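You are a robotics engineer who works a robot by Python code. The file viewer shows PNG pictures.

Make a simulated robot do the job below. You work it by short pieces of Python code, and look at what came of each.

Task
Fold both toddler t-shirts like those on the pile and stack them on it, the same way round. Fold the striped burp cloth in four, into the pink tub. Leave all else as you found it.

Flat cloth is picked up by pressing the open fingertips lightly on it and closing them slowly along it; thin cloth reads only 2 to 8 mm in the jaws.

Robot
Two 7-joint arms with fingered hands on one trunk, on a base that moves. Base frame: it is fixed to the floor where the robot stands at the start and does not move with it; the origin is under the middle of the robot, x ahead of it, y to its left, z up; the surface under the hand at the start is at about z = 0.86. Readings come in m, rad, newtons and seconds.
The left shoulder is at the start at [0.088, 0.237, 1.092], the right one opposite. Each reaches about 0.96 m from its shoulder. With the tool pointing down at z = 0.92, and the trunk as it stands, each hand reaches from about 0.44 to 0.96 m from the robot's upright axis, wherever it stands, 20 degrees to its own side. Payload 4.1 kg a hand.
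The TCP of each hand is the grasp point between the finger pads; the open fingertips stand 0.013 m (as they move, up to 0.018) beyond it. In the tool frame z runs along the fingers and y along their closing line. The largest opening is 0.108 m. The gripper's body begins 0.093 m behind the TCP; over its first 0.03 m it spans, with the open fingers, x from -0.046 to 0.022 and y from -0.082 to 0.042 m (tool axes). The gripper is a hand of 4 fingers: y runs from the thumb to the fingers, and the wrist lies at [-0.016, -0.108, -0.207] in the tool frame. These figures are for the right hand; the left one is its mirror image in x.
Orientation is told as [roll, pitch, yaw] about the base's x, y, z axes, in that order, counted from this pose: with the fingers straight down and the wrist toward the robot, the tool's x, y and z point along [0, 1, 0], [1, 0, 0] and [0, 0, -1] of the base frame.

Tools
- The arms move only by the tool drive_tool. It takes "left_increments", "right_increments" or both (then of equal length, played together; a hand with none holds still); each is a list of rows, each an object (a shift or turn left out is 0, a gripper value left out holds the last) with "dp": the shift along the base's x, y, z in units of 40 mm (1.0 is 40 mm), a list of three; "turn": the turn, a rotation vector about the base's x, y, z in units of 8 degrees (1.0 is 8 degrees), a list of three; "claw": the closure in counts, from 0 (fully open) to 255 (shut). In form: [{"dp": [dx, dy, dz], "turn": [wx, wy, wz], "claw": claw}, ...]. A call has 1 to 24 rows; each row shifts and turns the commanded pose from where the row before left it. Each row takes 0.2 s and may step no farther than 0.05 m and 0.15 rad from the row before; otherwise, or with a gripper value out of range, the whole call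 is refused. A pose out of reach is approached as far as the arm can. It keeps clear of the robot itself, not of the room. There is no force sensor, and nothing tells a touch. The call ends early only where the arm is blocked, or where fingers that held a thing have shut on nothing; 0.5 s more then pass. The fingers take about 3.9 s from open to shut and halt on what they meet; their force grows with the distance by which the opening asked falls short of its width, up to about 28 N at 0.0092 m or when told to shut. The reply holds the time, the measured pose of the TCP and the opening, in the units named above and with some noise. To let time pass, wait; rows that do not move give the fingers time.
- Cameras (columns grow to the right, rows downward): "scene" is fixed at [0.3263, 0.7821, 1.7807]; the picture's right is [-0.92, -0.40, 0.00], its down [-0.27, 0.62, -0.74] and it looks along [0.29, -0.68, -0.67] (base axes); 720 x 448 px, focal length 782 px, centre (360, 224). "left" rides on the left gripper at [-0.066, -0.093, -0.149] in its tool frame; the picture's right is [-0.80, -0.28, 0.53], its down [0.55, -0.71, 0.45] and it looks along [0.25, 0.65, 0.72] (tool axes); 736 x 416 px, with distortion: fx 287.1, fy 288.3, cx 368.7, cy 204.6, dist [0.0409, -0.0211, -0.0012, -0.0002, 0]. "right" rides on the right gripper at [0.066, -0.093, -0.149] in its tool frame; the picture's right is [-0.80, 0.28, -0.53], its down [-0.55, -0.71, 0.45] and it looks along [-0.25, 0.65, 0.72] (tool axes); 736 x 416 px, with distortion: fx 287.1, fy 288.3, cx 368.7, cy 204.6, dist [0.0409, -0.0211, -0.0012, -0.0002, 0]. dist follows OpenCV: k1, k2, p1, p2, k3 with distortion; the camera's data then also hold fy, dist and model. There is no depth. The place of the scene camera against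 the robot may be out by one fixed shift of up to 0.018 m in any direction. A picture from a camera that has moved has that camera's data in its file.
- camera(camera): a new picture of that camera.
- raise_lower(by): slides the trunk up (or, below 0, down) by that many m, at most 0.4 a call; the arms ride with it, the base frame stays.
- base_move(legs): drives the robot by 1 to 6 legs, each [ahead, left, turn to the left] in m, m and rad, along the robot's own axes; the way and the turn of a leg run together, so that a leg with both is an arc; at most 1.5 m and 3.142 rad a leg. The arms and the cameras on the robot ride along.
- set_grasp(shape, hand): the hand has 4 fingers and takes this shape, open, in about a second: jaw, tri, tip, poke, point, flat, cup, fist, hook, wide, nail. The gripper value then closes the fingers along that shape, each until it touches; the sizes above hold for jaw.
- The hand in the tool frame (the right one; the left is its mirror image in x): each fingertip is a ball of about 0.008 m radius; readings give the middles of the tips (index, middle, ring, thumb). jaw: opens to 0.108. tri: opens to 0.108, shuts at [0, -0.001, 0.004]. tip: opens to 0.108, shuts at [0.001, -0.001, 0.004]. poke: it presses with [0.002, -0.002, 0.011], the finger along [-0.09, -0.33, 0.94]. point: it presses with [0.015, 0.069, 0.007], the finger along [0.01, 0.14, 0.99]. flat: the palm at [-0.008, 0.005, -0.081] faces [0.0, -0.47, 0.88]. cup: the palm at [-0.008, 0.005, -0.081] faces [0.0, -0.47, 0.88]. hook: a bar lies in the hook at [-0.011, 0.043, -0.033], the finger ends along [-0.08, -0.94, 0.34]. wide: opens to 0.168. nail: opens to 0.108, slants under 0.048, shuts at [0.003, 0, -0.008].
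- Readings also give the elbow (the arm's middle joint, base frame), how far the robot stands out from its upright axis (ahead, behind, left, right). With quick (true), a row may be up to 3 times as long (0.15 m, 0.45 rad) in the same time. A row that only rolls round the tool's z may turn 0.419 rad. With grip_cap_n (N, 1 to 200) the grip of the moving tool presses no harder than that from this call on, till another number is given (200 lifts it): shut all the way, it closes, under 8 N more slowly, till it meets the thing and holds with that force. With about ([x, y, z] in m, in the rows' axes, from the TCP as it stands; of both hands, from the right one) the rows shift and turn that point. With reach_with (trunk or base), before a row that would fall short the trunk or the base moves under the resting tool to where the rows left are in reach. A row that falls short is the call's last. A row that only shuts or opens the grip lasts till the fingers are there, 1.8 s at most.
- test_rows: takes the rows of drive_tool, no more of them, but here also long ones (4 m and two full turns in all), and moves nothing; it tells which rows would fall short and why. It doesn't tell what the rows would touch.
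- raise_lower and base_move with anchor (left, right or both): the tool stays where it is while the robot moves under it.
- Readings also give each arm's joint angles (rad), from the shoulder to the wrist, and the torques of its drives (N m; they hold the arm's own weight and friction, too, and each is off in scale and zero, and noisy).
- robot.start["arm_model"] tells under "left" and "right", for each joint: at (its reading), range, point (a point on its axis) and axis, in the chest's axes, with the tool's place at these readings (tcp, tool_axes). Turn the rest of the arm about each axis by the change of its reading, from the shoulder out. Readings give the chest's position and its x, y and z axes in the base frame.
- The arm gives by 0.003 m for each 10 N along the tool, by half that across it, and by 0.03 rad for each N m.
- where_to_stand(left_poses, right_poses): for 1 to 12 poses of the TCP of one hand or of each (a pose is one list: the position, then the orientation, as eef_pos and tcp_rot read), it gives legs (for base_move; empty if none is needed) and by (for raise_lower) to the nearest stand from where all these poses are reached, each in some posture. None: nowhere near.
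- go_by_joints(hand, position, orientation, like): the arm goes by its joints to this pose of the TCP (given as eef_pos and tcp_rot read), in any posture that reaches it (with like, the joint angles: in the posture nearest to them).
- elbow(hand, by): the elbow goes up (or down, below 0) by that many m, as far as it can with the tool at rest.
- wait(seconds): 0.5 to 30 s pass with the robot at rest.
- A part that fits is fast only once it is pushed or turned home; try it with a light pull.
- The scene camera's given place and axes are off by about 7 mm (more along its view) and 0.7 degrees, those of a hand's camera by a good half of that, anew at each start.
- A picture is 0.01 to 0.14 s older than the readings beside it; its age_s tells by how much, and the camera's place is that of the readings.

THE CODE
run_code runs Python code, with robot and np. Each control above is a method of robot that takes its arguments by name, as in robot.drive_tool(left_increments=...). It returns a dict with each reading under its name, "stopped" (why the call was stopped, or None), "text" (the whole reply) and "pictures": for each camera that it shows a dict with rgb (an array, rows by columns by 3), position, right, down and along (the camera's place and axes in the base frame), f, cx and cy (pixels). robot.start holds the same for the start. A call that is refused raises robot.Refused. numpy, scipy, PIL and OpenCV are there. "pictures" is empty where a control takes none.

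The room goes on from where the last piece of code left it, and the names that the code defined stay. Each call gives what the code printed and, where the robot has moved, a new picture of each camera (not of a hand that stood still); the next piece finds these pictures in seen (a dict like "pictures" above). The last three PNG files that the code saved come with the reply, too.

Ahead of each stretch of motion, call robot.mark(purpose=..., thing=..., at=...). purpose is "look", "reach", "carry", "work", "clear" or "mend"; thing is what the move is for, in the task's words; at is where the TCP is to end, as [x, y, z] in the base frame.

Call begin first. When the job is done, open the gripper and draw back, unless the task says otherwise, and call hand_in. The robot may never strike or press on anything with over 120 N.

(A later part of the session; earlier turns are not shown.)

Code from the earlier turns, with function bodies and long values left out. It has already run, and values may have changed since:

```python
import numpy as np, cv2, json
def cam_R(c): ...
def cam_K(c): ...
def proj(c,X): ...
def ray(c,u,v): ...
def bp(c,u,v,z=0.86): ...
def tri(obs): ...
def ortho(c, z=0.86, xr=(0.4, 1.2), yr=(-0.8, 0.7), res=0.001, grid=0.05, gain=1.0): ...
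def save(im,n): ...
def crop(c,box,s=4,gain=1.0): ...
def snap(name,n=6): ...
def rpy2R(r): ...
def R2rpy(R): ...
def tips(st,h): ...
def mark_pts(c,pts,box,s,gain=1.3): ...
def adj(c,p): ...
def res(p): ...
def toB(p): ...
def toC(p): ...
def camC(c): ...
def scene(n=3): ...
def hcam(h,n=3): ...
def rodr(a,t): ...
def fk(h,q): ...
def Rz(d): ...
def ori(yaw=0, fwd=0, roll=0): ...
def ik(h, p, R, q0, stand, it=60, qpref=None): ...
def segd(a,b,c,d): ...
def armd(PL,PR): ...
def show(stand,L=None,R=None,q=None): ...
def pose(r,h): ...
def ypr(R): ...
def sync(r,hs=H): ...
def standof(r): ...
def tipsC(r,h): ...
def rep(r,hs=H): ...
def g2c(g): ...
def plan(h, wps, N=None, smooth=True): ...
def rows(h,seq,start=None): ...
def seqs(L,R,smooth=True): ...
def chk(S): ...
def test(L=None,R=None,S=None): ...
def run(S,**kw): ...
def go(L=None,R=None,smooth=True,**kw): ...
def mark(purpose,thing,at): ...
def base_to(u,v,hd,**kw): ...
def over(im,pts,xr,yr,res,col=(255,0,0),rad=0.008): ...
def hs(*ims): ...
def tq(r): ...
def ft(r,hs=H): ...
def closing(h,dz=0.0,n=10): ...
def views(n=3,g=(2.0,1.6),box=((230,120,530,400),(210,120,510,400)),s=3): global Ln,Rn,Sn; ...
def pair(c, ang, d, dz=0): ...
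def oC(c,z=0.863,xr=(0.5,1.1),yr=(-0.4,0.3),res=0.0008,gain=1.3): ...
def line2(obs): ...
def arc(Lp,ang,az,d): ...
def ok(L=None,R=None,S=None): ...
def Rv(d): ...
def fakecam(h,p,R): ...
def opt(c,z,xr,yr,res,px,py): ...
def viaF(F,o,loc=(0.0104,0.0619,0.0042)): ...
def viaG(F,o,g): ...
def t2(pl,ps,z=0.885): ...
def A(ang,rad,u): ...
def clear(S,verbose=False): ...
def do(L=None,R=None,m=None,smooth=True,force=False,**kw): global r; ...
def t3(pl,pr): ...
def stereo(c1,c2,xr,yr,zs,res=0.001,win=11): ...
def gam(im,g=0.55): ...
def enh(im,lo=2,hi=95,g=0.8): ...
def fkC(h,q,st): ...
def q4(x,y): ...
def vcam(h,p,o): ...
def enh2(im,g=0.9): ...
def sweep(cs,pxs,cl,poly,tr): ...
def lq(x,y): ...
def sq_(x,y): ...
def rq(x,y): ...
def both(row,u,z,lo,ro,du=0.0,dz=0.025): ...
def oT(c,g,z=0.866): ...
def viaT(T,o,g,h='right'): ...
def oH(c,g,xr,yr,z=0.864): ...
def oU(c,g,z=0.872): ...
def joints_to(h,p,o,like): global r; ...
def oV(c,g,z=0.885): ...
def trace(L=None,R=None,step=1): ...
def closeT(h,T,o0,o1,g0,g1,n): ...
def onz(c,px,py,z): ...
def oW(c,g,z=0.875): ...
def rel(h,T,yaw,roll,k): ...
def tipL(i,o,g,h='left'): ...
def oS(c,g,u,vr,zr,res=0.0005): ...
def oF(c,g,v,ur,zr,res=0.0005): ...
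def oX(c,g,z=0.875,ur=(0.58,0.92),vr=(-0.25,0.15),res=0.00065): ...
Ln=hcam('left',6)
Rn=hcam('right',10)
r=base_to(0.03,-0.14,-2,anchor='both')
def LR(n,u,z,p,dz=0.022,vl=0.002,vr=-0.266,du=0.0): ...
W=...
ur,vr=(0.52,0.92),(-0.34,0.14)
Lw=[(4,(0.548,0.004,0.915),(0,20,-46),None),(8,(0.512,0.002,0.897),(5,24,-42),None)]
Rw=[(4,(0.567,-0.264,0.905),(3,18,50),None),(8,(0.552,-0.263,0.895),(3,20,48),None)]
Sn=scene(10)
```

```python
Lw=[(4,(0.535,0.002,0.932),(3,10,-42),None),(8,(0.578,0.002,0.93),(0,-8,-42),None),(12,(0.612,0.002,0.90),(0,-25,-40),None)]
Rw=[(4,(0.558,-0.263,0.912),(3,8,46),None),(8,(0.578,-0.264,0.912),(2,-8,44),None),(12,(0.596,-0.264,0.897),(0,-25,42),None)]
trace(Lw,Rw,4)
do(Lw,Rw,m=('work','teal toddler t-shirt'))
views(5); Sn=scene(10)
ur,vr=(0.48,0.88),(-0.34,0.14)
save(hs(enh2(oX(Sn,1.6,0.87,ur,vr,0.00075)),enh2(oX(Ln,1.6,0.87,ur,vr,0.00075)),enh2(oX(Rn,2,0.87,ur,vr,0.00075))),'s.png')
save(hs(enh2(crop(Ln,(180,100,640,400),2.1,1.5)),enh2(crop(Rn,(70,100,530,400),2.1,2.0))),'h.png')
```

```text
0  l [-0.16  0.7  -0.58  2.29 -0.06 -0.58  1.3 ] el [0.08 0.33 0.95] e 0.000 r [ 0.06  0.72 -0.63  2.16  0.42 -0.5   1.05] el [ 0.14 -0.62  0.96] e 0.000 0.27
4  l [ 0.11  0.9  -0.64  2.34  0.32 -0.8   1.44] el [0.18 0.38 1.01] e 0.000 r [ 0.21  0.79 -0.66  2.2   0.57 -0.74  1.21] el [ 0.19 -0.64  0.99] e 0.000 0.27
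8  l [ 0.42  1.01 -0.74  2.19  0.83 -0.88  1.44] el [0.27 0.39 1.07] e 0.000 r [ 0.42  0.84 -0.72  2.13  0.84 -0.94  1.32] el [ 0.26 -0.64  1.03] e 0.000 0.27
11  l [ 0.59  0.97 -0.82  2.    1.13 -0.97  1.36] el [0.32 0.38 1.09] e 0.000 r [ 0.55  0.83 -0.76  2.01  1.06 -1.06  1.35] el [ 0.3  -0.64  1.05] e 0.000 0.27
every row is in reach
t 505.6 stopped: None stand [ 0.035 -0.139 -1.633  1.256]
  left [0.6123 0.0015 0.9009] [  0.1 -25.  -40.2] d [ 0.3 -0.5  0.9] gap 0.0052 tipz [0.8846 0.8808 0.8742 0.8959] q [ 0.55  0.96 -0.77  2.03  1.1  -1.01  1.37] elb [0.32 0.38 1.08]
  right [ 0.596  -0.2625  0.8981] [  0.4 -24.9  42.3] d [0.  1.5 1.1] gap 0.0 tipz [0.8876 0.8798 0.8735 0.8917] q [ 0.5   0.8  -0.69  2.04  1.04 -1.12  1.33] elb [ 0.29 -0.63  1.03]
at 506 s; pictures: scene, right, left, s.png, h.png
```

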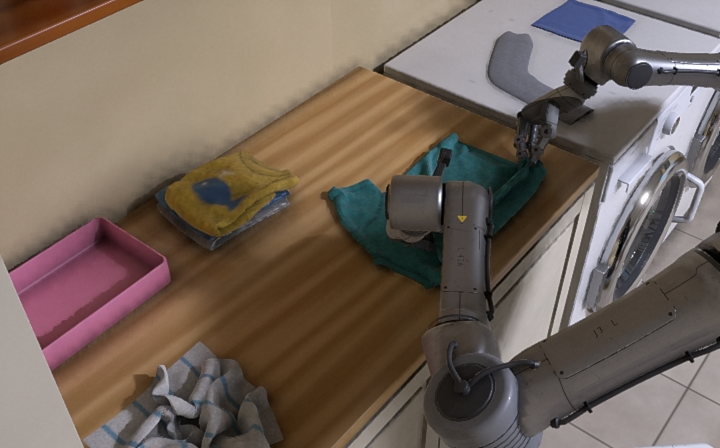

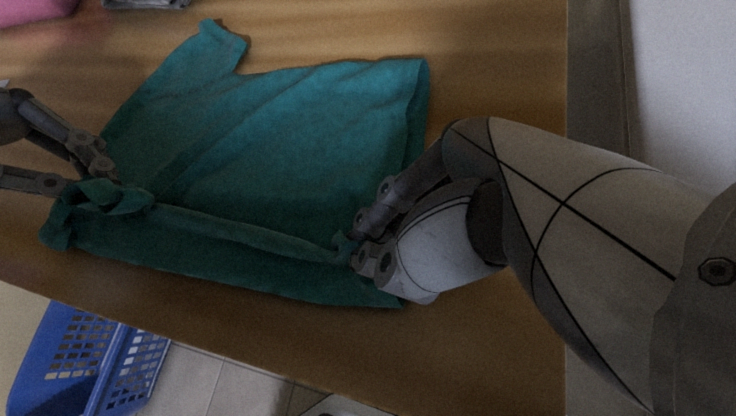

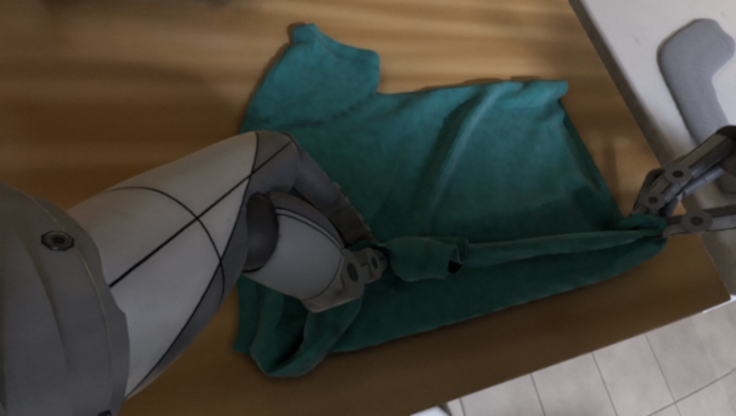

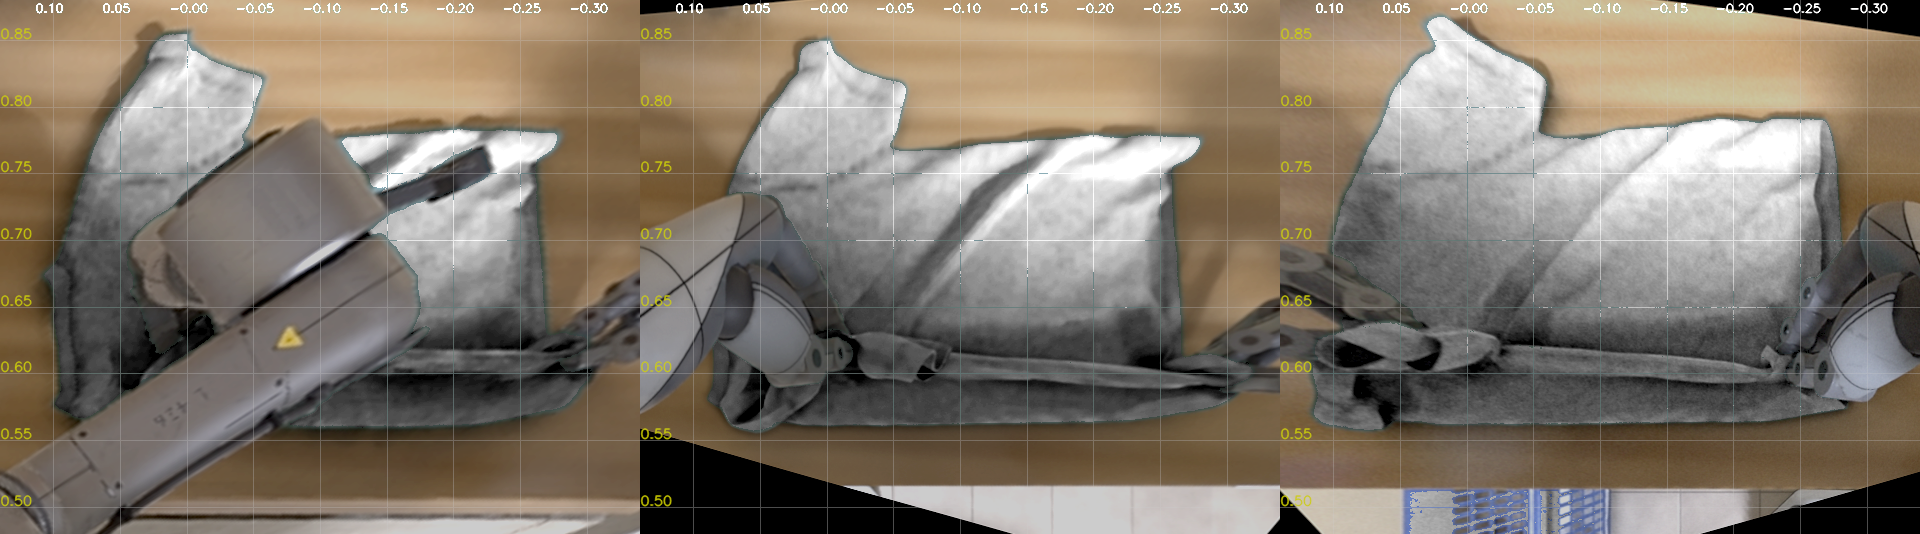

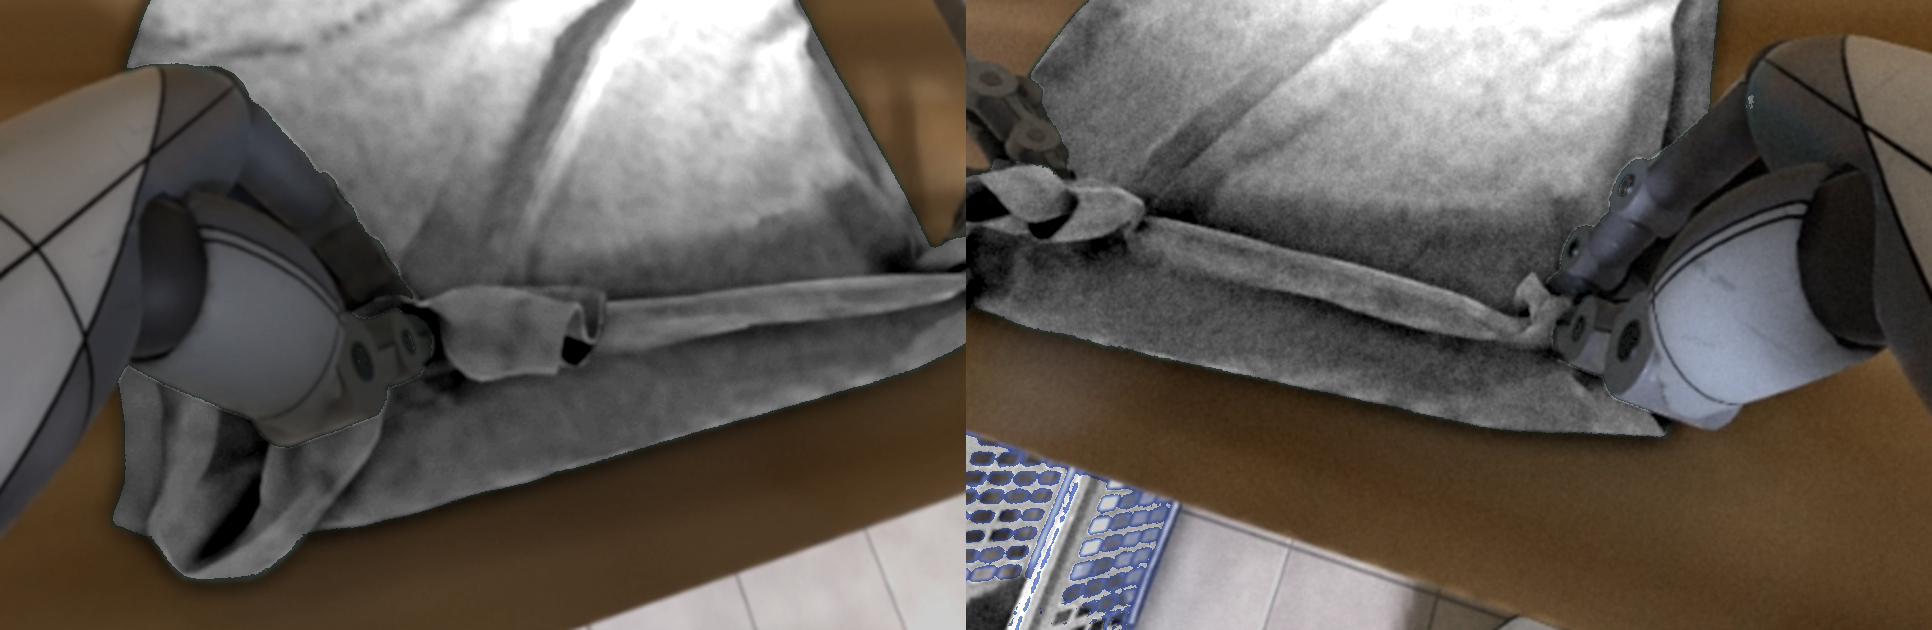

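```python
def rel2(h,T,yaw,seq,w=np.array([1.,0,0])):
    W=[]
    for n,d,zmin,f,ro,g in seq:
        o=(yaw,f,ro); gg=max(g,0.003); P=viaT(T+w*d,o,gg,h)
        low=min((P+tipL(i,o,gg,h))[2] for i in range(4))-0.008; P[2]+=zmin-low; W.append((n,P,o,g))
    return W
TL=tipsC(r,'left')[3]; TR=tipsC(r,'right')[3]
Lw=rel2('left',TL,0,[(4,0.003,0.876,-16,-36,0.022),(9,0.04,0.878,-2,-22,0.03),(13,0.05,0.93,0,-15,0.04)])
Rw=rel2('right',TR,0,[(4,0.003,0.874,-16,38,0.022),(9,0.028,0.875,-2,24,0.03),(13,0.04,0.93,0,15,0.04)])
Lw+=[(17,(0.70,0.05,0.985),(-10,0,-12),0.04)]; Rw+=[(17,(0.70,-0.28,0.985),(10,0,12),0.04)]
do(Lw,Rw,m=('work','teal toddler t-shirt'))
views(6); Sn=scene(10)
save(hs(enh2(oX(Sn,1.6,0.87,ur,vr,0.00075)),enh2(oX(Ln,1.6,0.87,ur,vr,0.00075)),enh2(oX(Rn,2,0.87,ur,vr,0.00075))),'s.png')
save(hs(enh2(crop(Ln,(330,100,700,416),2.6,1.5)),enh2(crop(Rn,(70,100,440,416),2.6,2.0))),'h.png')
```

```text
t 510.2 stopped: None stand [ 0.035 -0.139 -1.633  1.256]
  left [0.6998 0.0499 0.9858] [-10.    0.2 -12.4] d [-0.2 -0.1  0.8] gap 0.039 tipz [0.9753 0.9714 0.9709 0.9738] q [ 0.79  1.02 -0.85  2.03  0.83 -1.11  1.05] elb [0.36 0.37 1.14]
  right [ 0.6988 -0.2786  0.9861] [ 9.8 -0.  12.1] d [-1.2  1.4  1.1] gap 0.0392 tipz [0.9748 0.9719 0.9726 0.9746] q [ 0.83  0.79 -0.83  1.98  0.75 -1.26  1.04] elb [ 0.38 -0.6   1.1 ]
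at 510 s; pictures: scene, right, left, s.png, h.png
```

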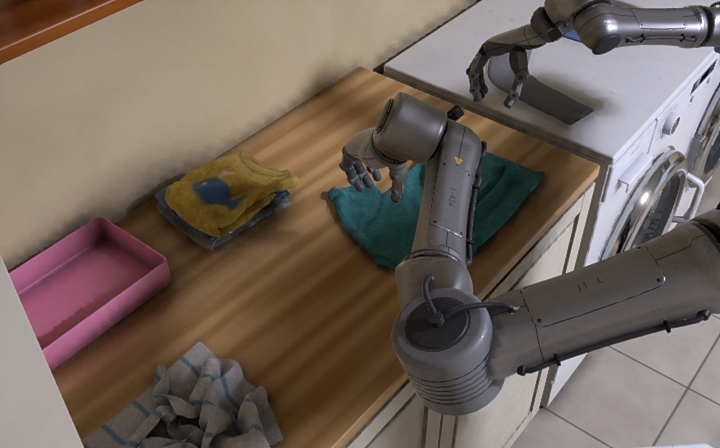

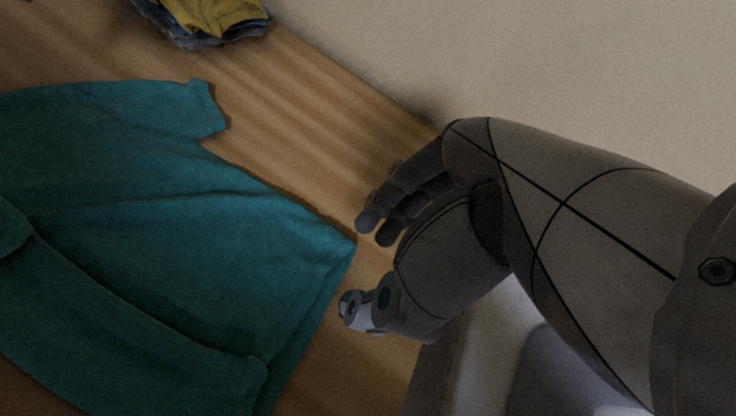

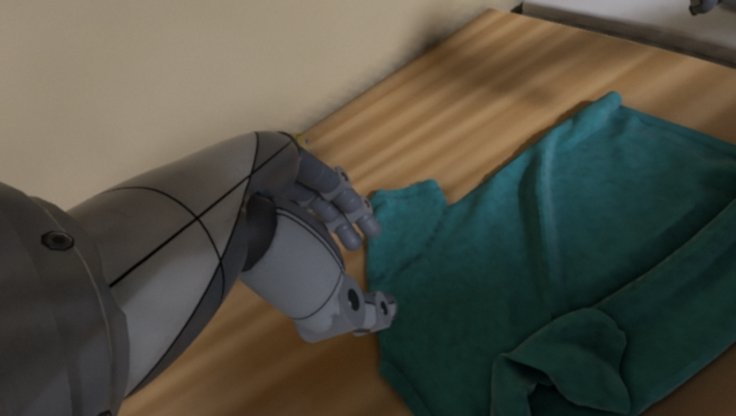

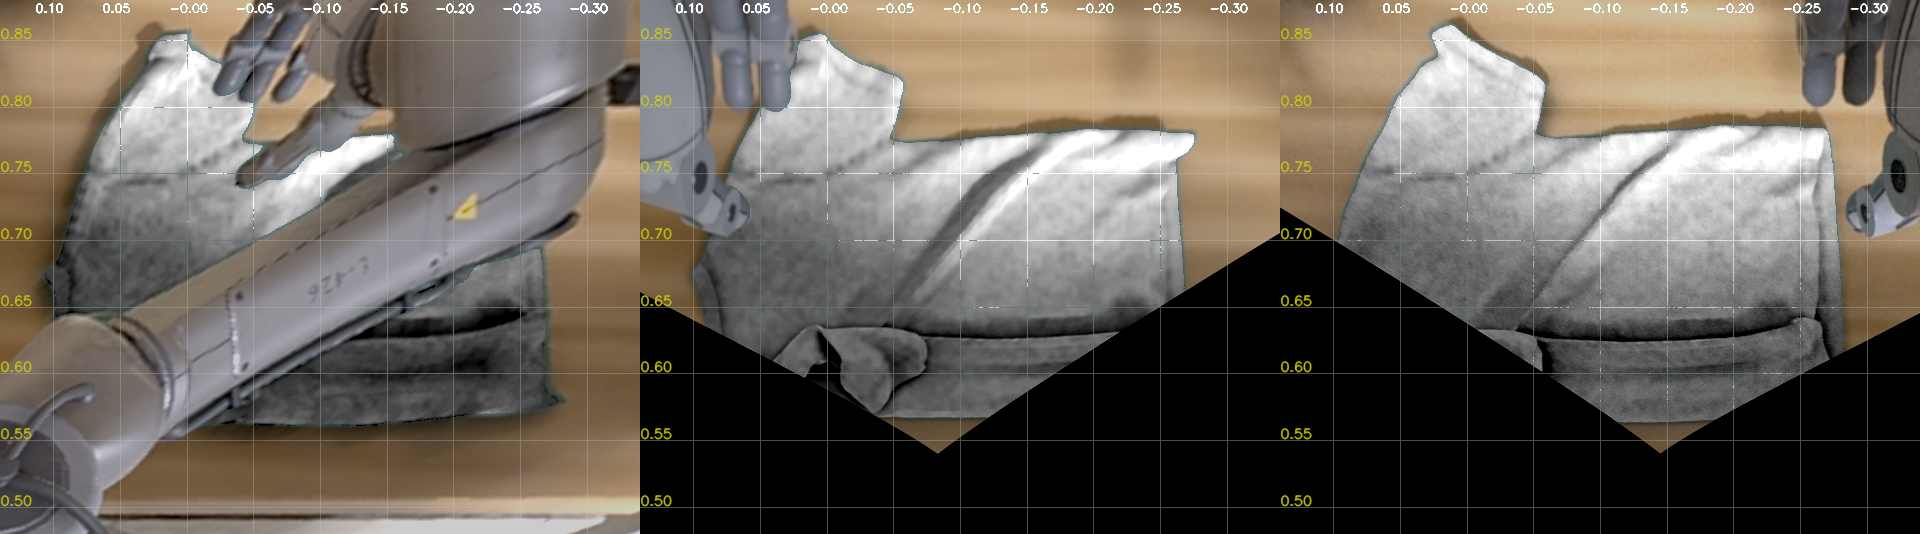

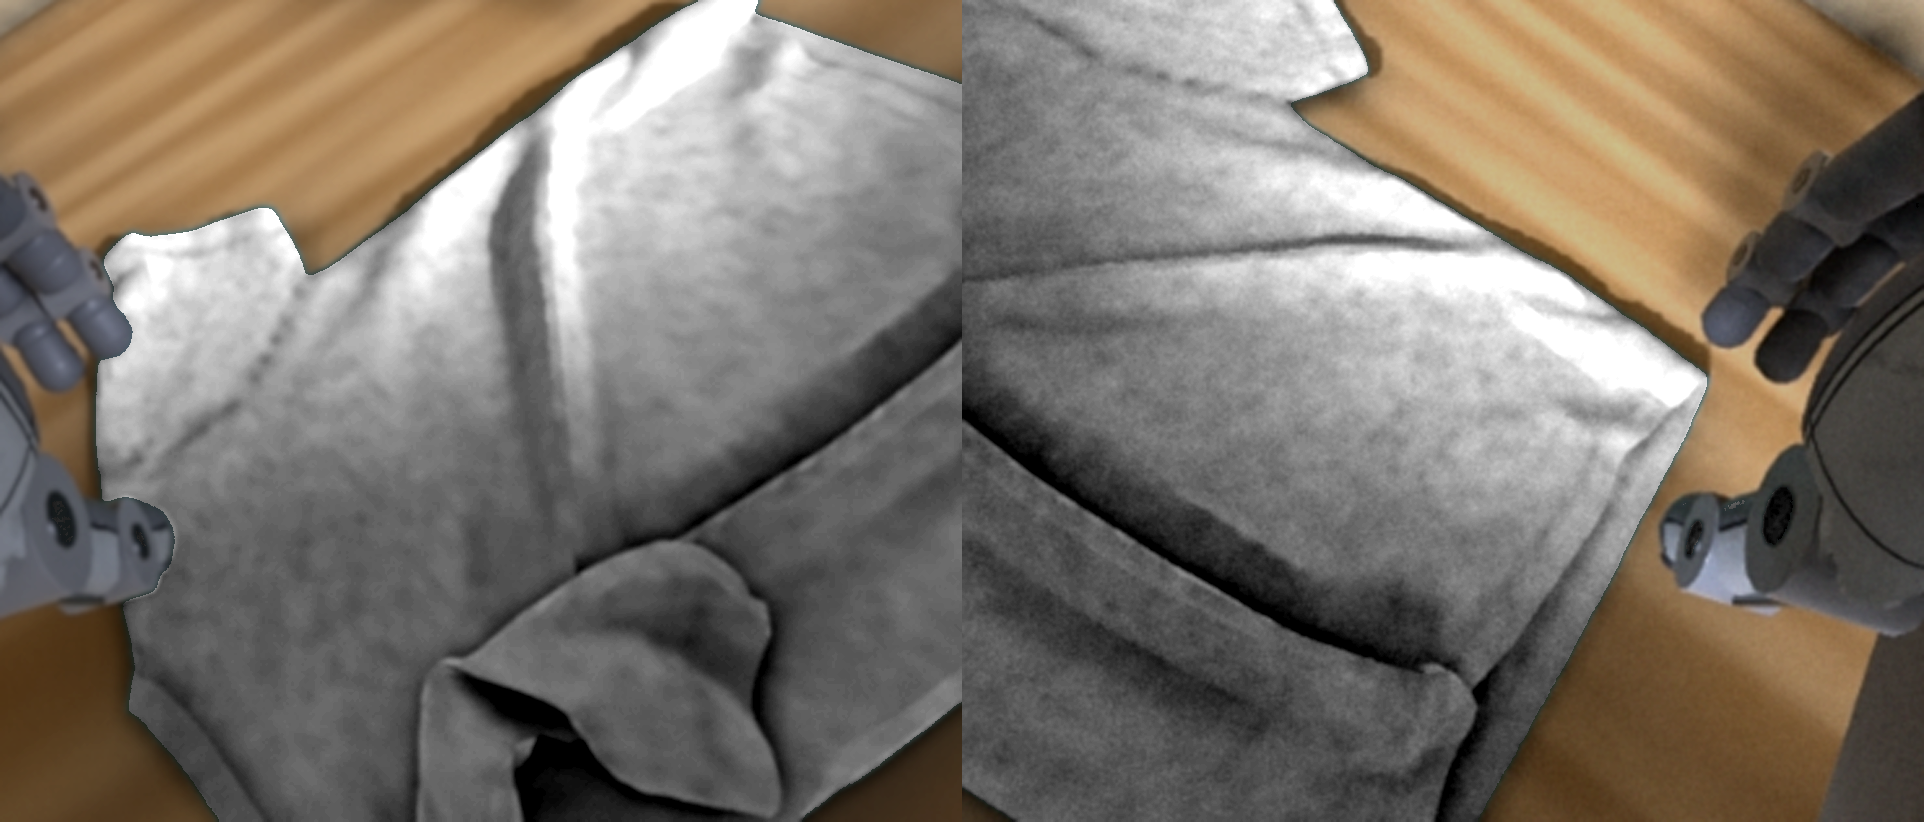

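```python
La=Ln; Ra=Rn
do([(8,(0.61,0.025,0.955),(-35,3,-8),0.035)],None,m=('reach','teal toddler t-shirt'))
Ln=hcam('left',6); Sn=scene(8)
ur2,vr2=(0.52,0.70),(-0.10,0.12)
save(hs(enh2(oX(La,1.6,0.885,ur2,vr2,0.00035)),enh2(oX(Ln,1.6,0.885,ur2,vr2,0.00035)),enh2(oX(Sn,1.6,0.885,ur2,vr2,0.00035))),'s.png')
save(hs(enh2(crop(La,(470,290,660,416),5,1.5)),enh2(crop(Ln,(360,190,560,390),4,1.5))),'h.png')
```

```text
t 512.4 stopped: None stand [ 0.035 -0.139 -1.633  1.256]
  left [0.6093 0.025  0.9553] [-34.8   3.   -8.3] d [-0.7 -0.   0.3] gap 0.0353 tipz [0.9459 0.9429 0.9447 0.9422] q [ 0.68  1.11 -0.91  2.23  0.87 -0.94  0.73] elb [0.33 0.4  1.14]
at 512 s; pictures: scene, left, s.png, h.png
```

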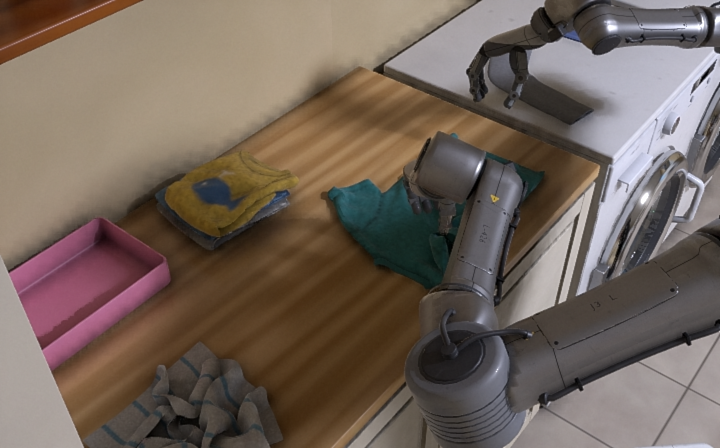

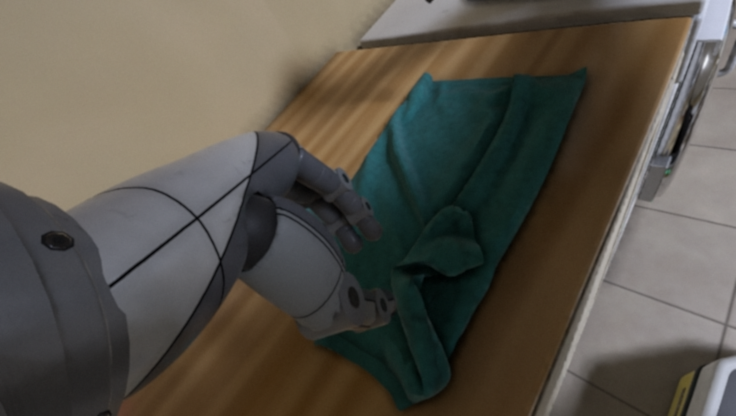

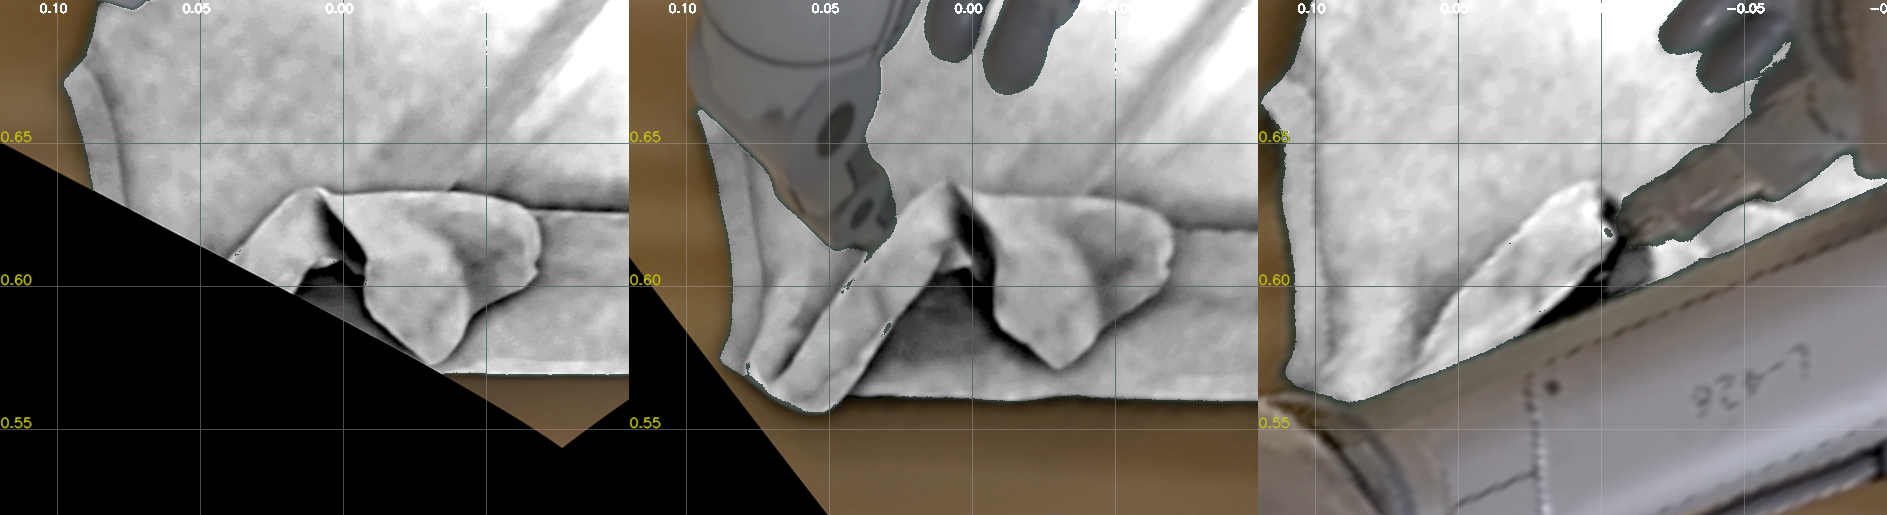

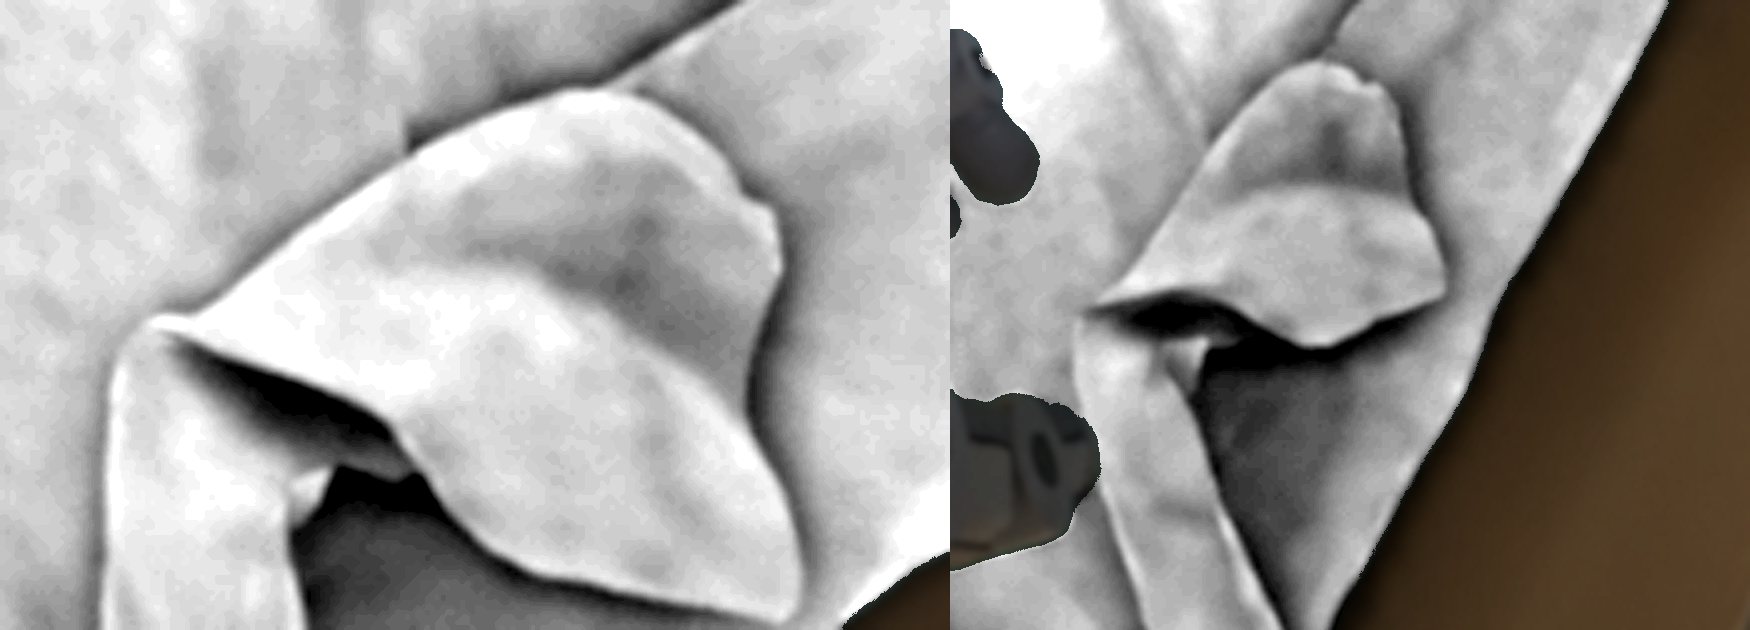

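```python
E=np.array([0.584,-0.021]); nrm=np.array([0.66,-0.75]); o=(-48,2,-6)
pL=np.r_[E+0.011*nrm,0.8835]
Lw=[(3,pL+[0,0,0.035],o,0.034),(7,pL,o,0.034)]
do(Lw,None,m=('reach','teal toddler t-shirt'))
print(np.round(tipsC(r,'left'),3))
Ln=hcam('left',4); A_=enh2(crop(Ln,(320,180,500,360),4.5,1.5))
do([(5,pL+np.r_[0.003*nrm,0],o,0.011),(7,None,None,0.0),(10,None,None,0.0),(13,pL+[0.012,0.002,0.03],(-40,0,-8),0.0)],None,m=('work','teal toddler t-shirt'),smooth=False)
print(r['left_fingertips'])
Ln=hcam('left',4); save(hs(A_,enh2(crop(Ln,(320,180,500,360),4.5,1.5))),'h.png')
```

```text
t 514.1 stopped: None stand [ 0.035 -0.139 -1.633  1.256]
  left [ 0.5902 -0.0295  0.8839] [-48.2   2.3  -6. ] d [-1.1 -0.3  0.4] gap 0.0338 tipz [0.8732 0.8715 0.874  0.8718] q [ 0.69  0.97 -1.06  2.14  0.82 -0.87  0.53] elb [0.35 0.37 1.1 ]
[[ 0.6   -0.054  0.881]
 [ 0.614 -0.042  0.88 ]
 [ 0.628 -0.031  0.882]
 [ 0.574 -0.009  0.88 ]]
t 517.7 stopped: None stand [ 0.035 -0.139 -1.633  1.256]
  left [ 0.6032 -0.0274  0.9138] [-40.    0.1  -7.9] d [-0.1 -0.2  0.3] gap 0.0022 tipz [0.9017 0.9    0.9016 0.9048] q [ 0.73  0.96 -1.01  2.15  0.83 -0.98  0.69] elb [0.36 0.36 1.11]
[[-0.0037, 0.0115, 0.0047], [0.0095, 0.0095, 0.0046], [0.0265, 0.0028, 0.0006], [-0.002, -0.0021, 0.0013]]
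at 518 s; pictures: scene, left, h.png
```

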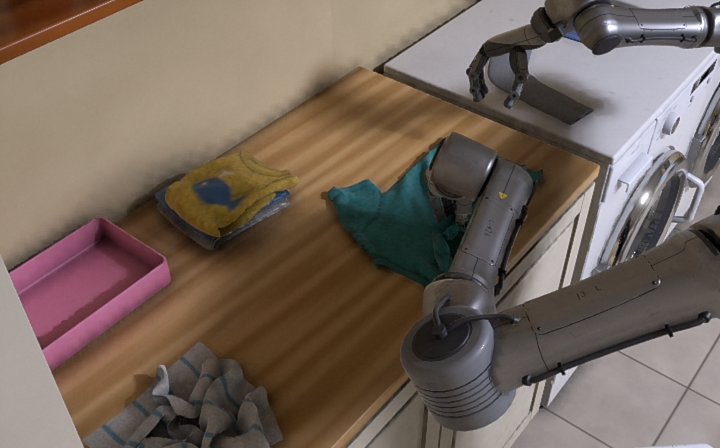

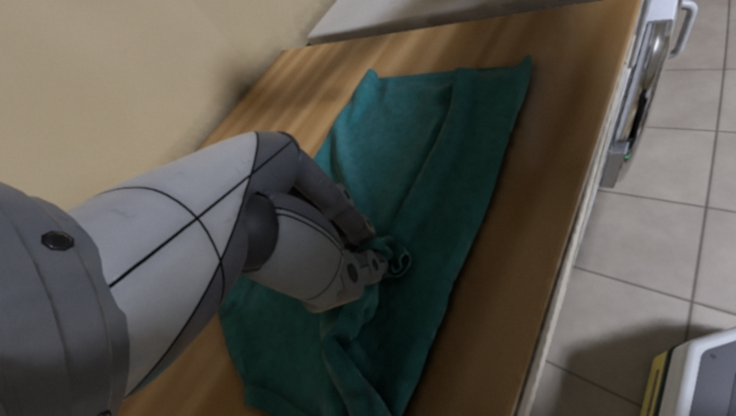

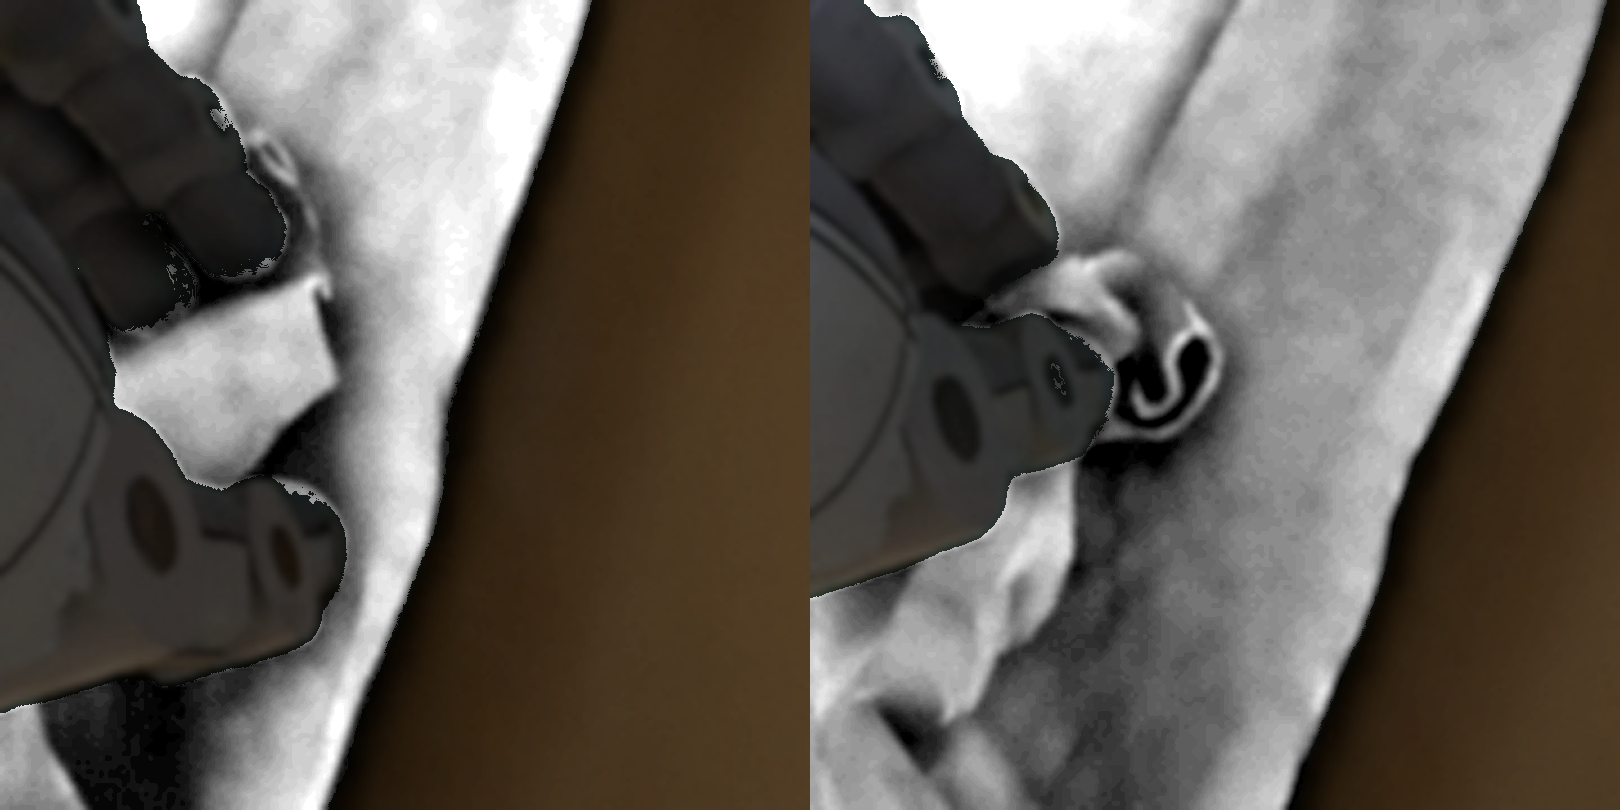

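```python
do([(4,(0.637,-0.022,0.922),(-20,-5,-8),None),(8,(0.668,-0.016,0.892),(3,-18,-8),None)],None,m=('work','teal toddler t-shirt'))
TL=tipsC(r,'left')[3]
Lw=rel2('left',TL,3,[(4,0.002,0.875,-10,-8,0.022),(8,0.022,0.876,-2,-8,0.028),(12,0.03,0.925,0,-8,0.036)])
Lw+=[(16,(0.73,0.06,0.975),(-25,0,-12),0.04)]
do(Lw,None,m=('work','teal toddler t-shirt'))
views(6); Sn=scene(10)
ur,vr=(0.52,0.88),(-0.32,0.14)
save(hs(enh2(oX(Sn,1.6,0.87,ur,vr,0.00072)),enh2(oX(Ln,1.6,0.87,ur,vr,0.00072)),enh2(oX(Rn,2,0.87,ur,vr,0.00072))),'s.png')
save(hs(enh2(crop(Ln,(330,100,700,416),2.6,1.5))),'h.png')
```

```text
t 519.8 stopped: None stand [ 0.035 -0.139 -1.633  1.256]
  left [ 0.6673 -0.0158  0.8918] [  3.1 -17.9  -8.1] d [-0.7  0.2 -0.2] gap 0.0016 tipz [0.8757 0.8757 0.8788 0.8835] q [ 0.83  0.76 -0.98  1.88  0.83 -1.43  1.3 ] elb [0.41 0.29 1.09]
t 523.7 stopped: None stand [ 0.035 -0.139 -1.633  1.257]
  left [0.7302 0.0597 0.9745] [-25.2   0.3 -11.9] d [ 0.2 -0.3 -0.5] gap 0.0391 tipz [0.9651 0.9604 0.9604 0.9629] q [ 0.87  1.03 -0.9   1.84  1.12 -0.94  0.62] elb [0.38 0.37 1.16]
at 524 s; pictures: scene, left, s.png, h.png
```

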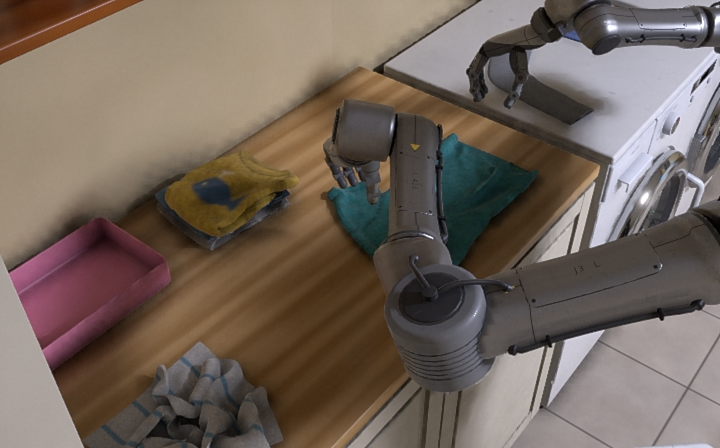

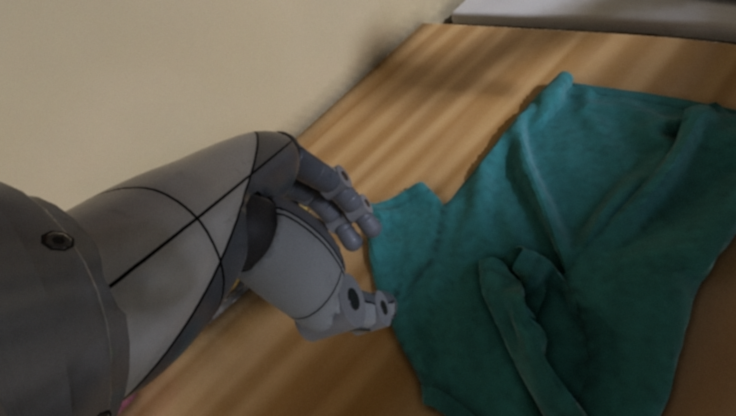

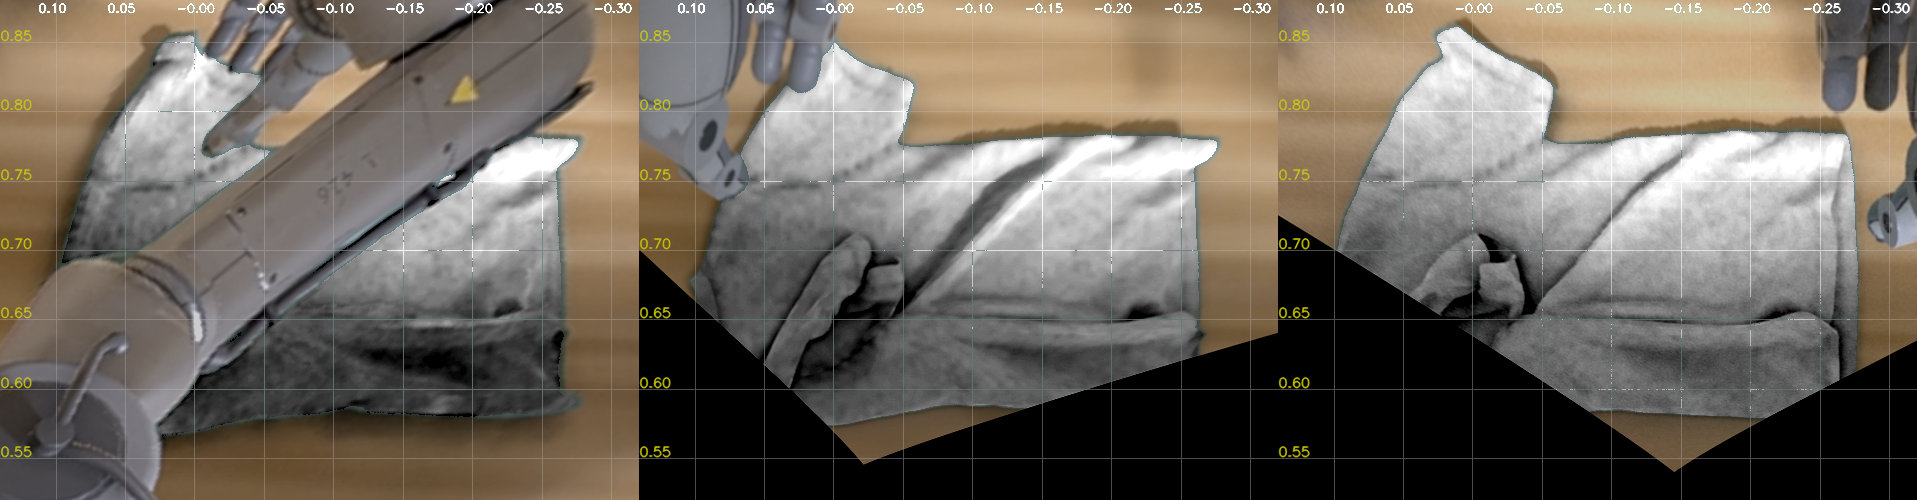

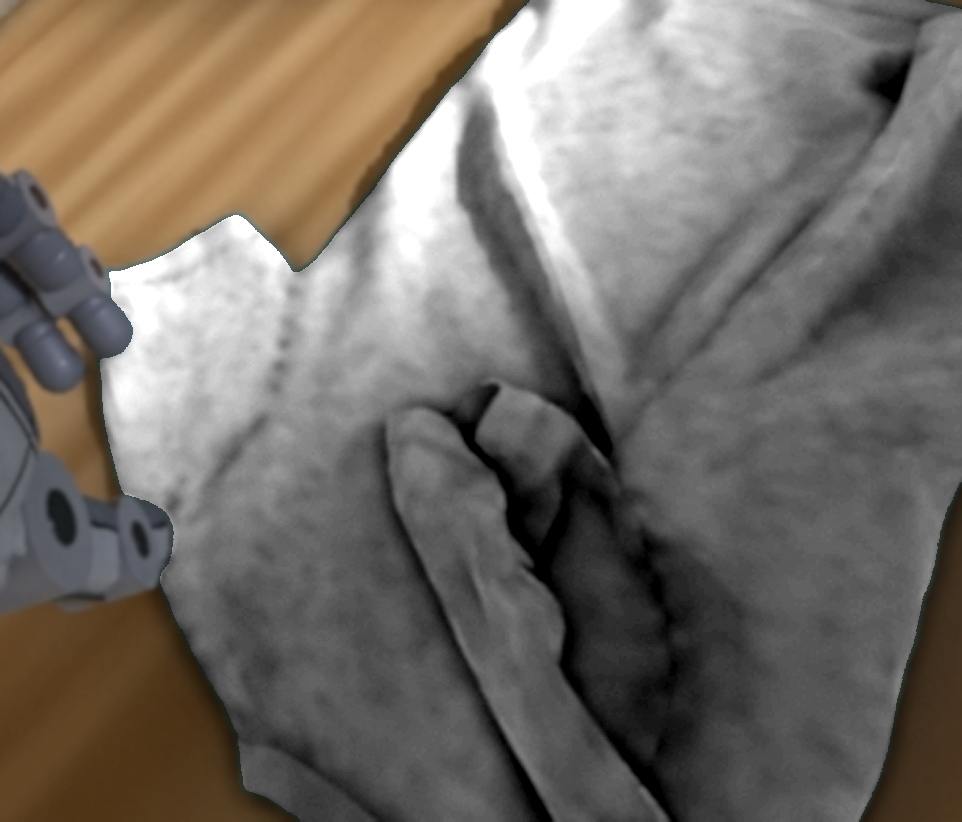

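```python
o=(-25,20,-8); g=0.03
T0=np.array([0.636,-0.016,0.885]); T1=T0+0.06*np.array([0.33,0.944,0]); T1[2]=0.883
Lw=[(6,viaT(T0+[0,0,0.035],o,g,'left'),o,g),(9,viaT(T0,o,g,'left'),o,g),(10,viaT(T0,o,g,'left'),o,g),(16,viaT(T1,o,g,'left'),o,g),(19,viaT(T1+[0.01,0.01,0.045],o,g,'left'),o,g),(24,(0.75,0.075,0.97),(-25,0,-12),0.04)]
Rw=[(10,(0.76,-0.262,0.95),(8,0,10),0.04)]
do(Lw,Rw,m=('work','teal toddler t-shirt'))
views(6); Sn=scene(10)
save(hs(enh2(oX(Sn,1.6,0.87,ur,vr,0.00072)),enh2(oX(Ln,1.6,0.87,ur,vr,0.00072)),enh2(oX(Rn,2,0.87,ur,vr,0.00072))),'s.png')
save(hs(enh2(crop(Ln,(330,100,700,416),2.6,1.5)),enh2(crop(Rn,(70,100,440,416),2.6,2.0))),'h.png')
```

```text
t 529.0 stopped: None stand [ 0.035 -0.139 -1.633  1.256]
  left [0.7503 0.0752 0.97  ] [-24.9  -0.  -12.1] d [0.3 0.2 0. ] gap 0.0395 tipz [0.9604 0.9551 0.9551 0.9585] q [ 0.97  1.07 -1.04  1.76  1.22 -0.84  0.58] elb [0.39 0.37 1.19]
  right [ 0.7596 -0.26    0.9504] [ 8.  -0.   9.9] d [-0.4  2.   0.4] gap 0.0392 tipz [0.9388 0.9365 0.938  0.939 ] q [ 0.9   0.67 -0.9   1.72  0.7  -1.19  0.99] elb [ 0.41 -0.56  1.1 ]
at 529 s; pictures: scene, right, left, s.png, h.png
```

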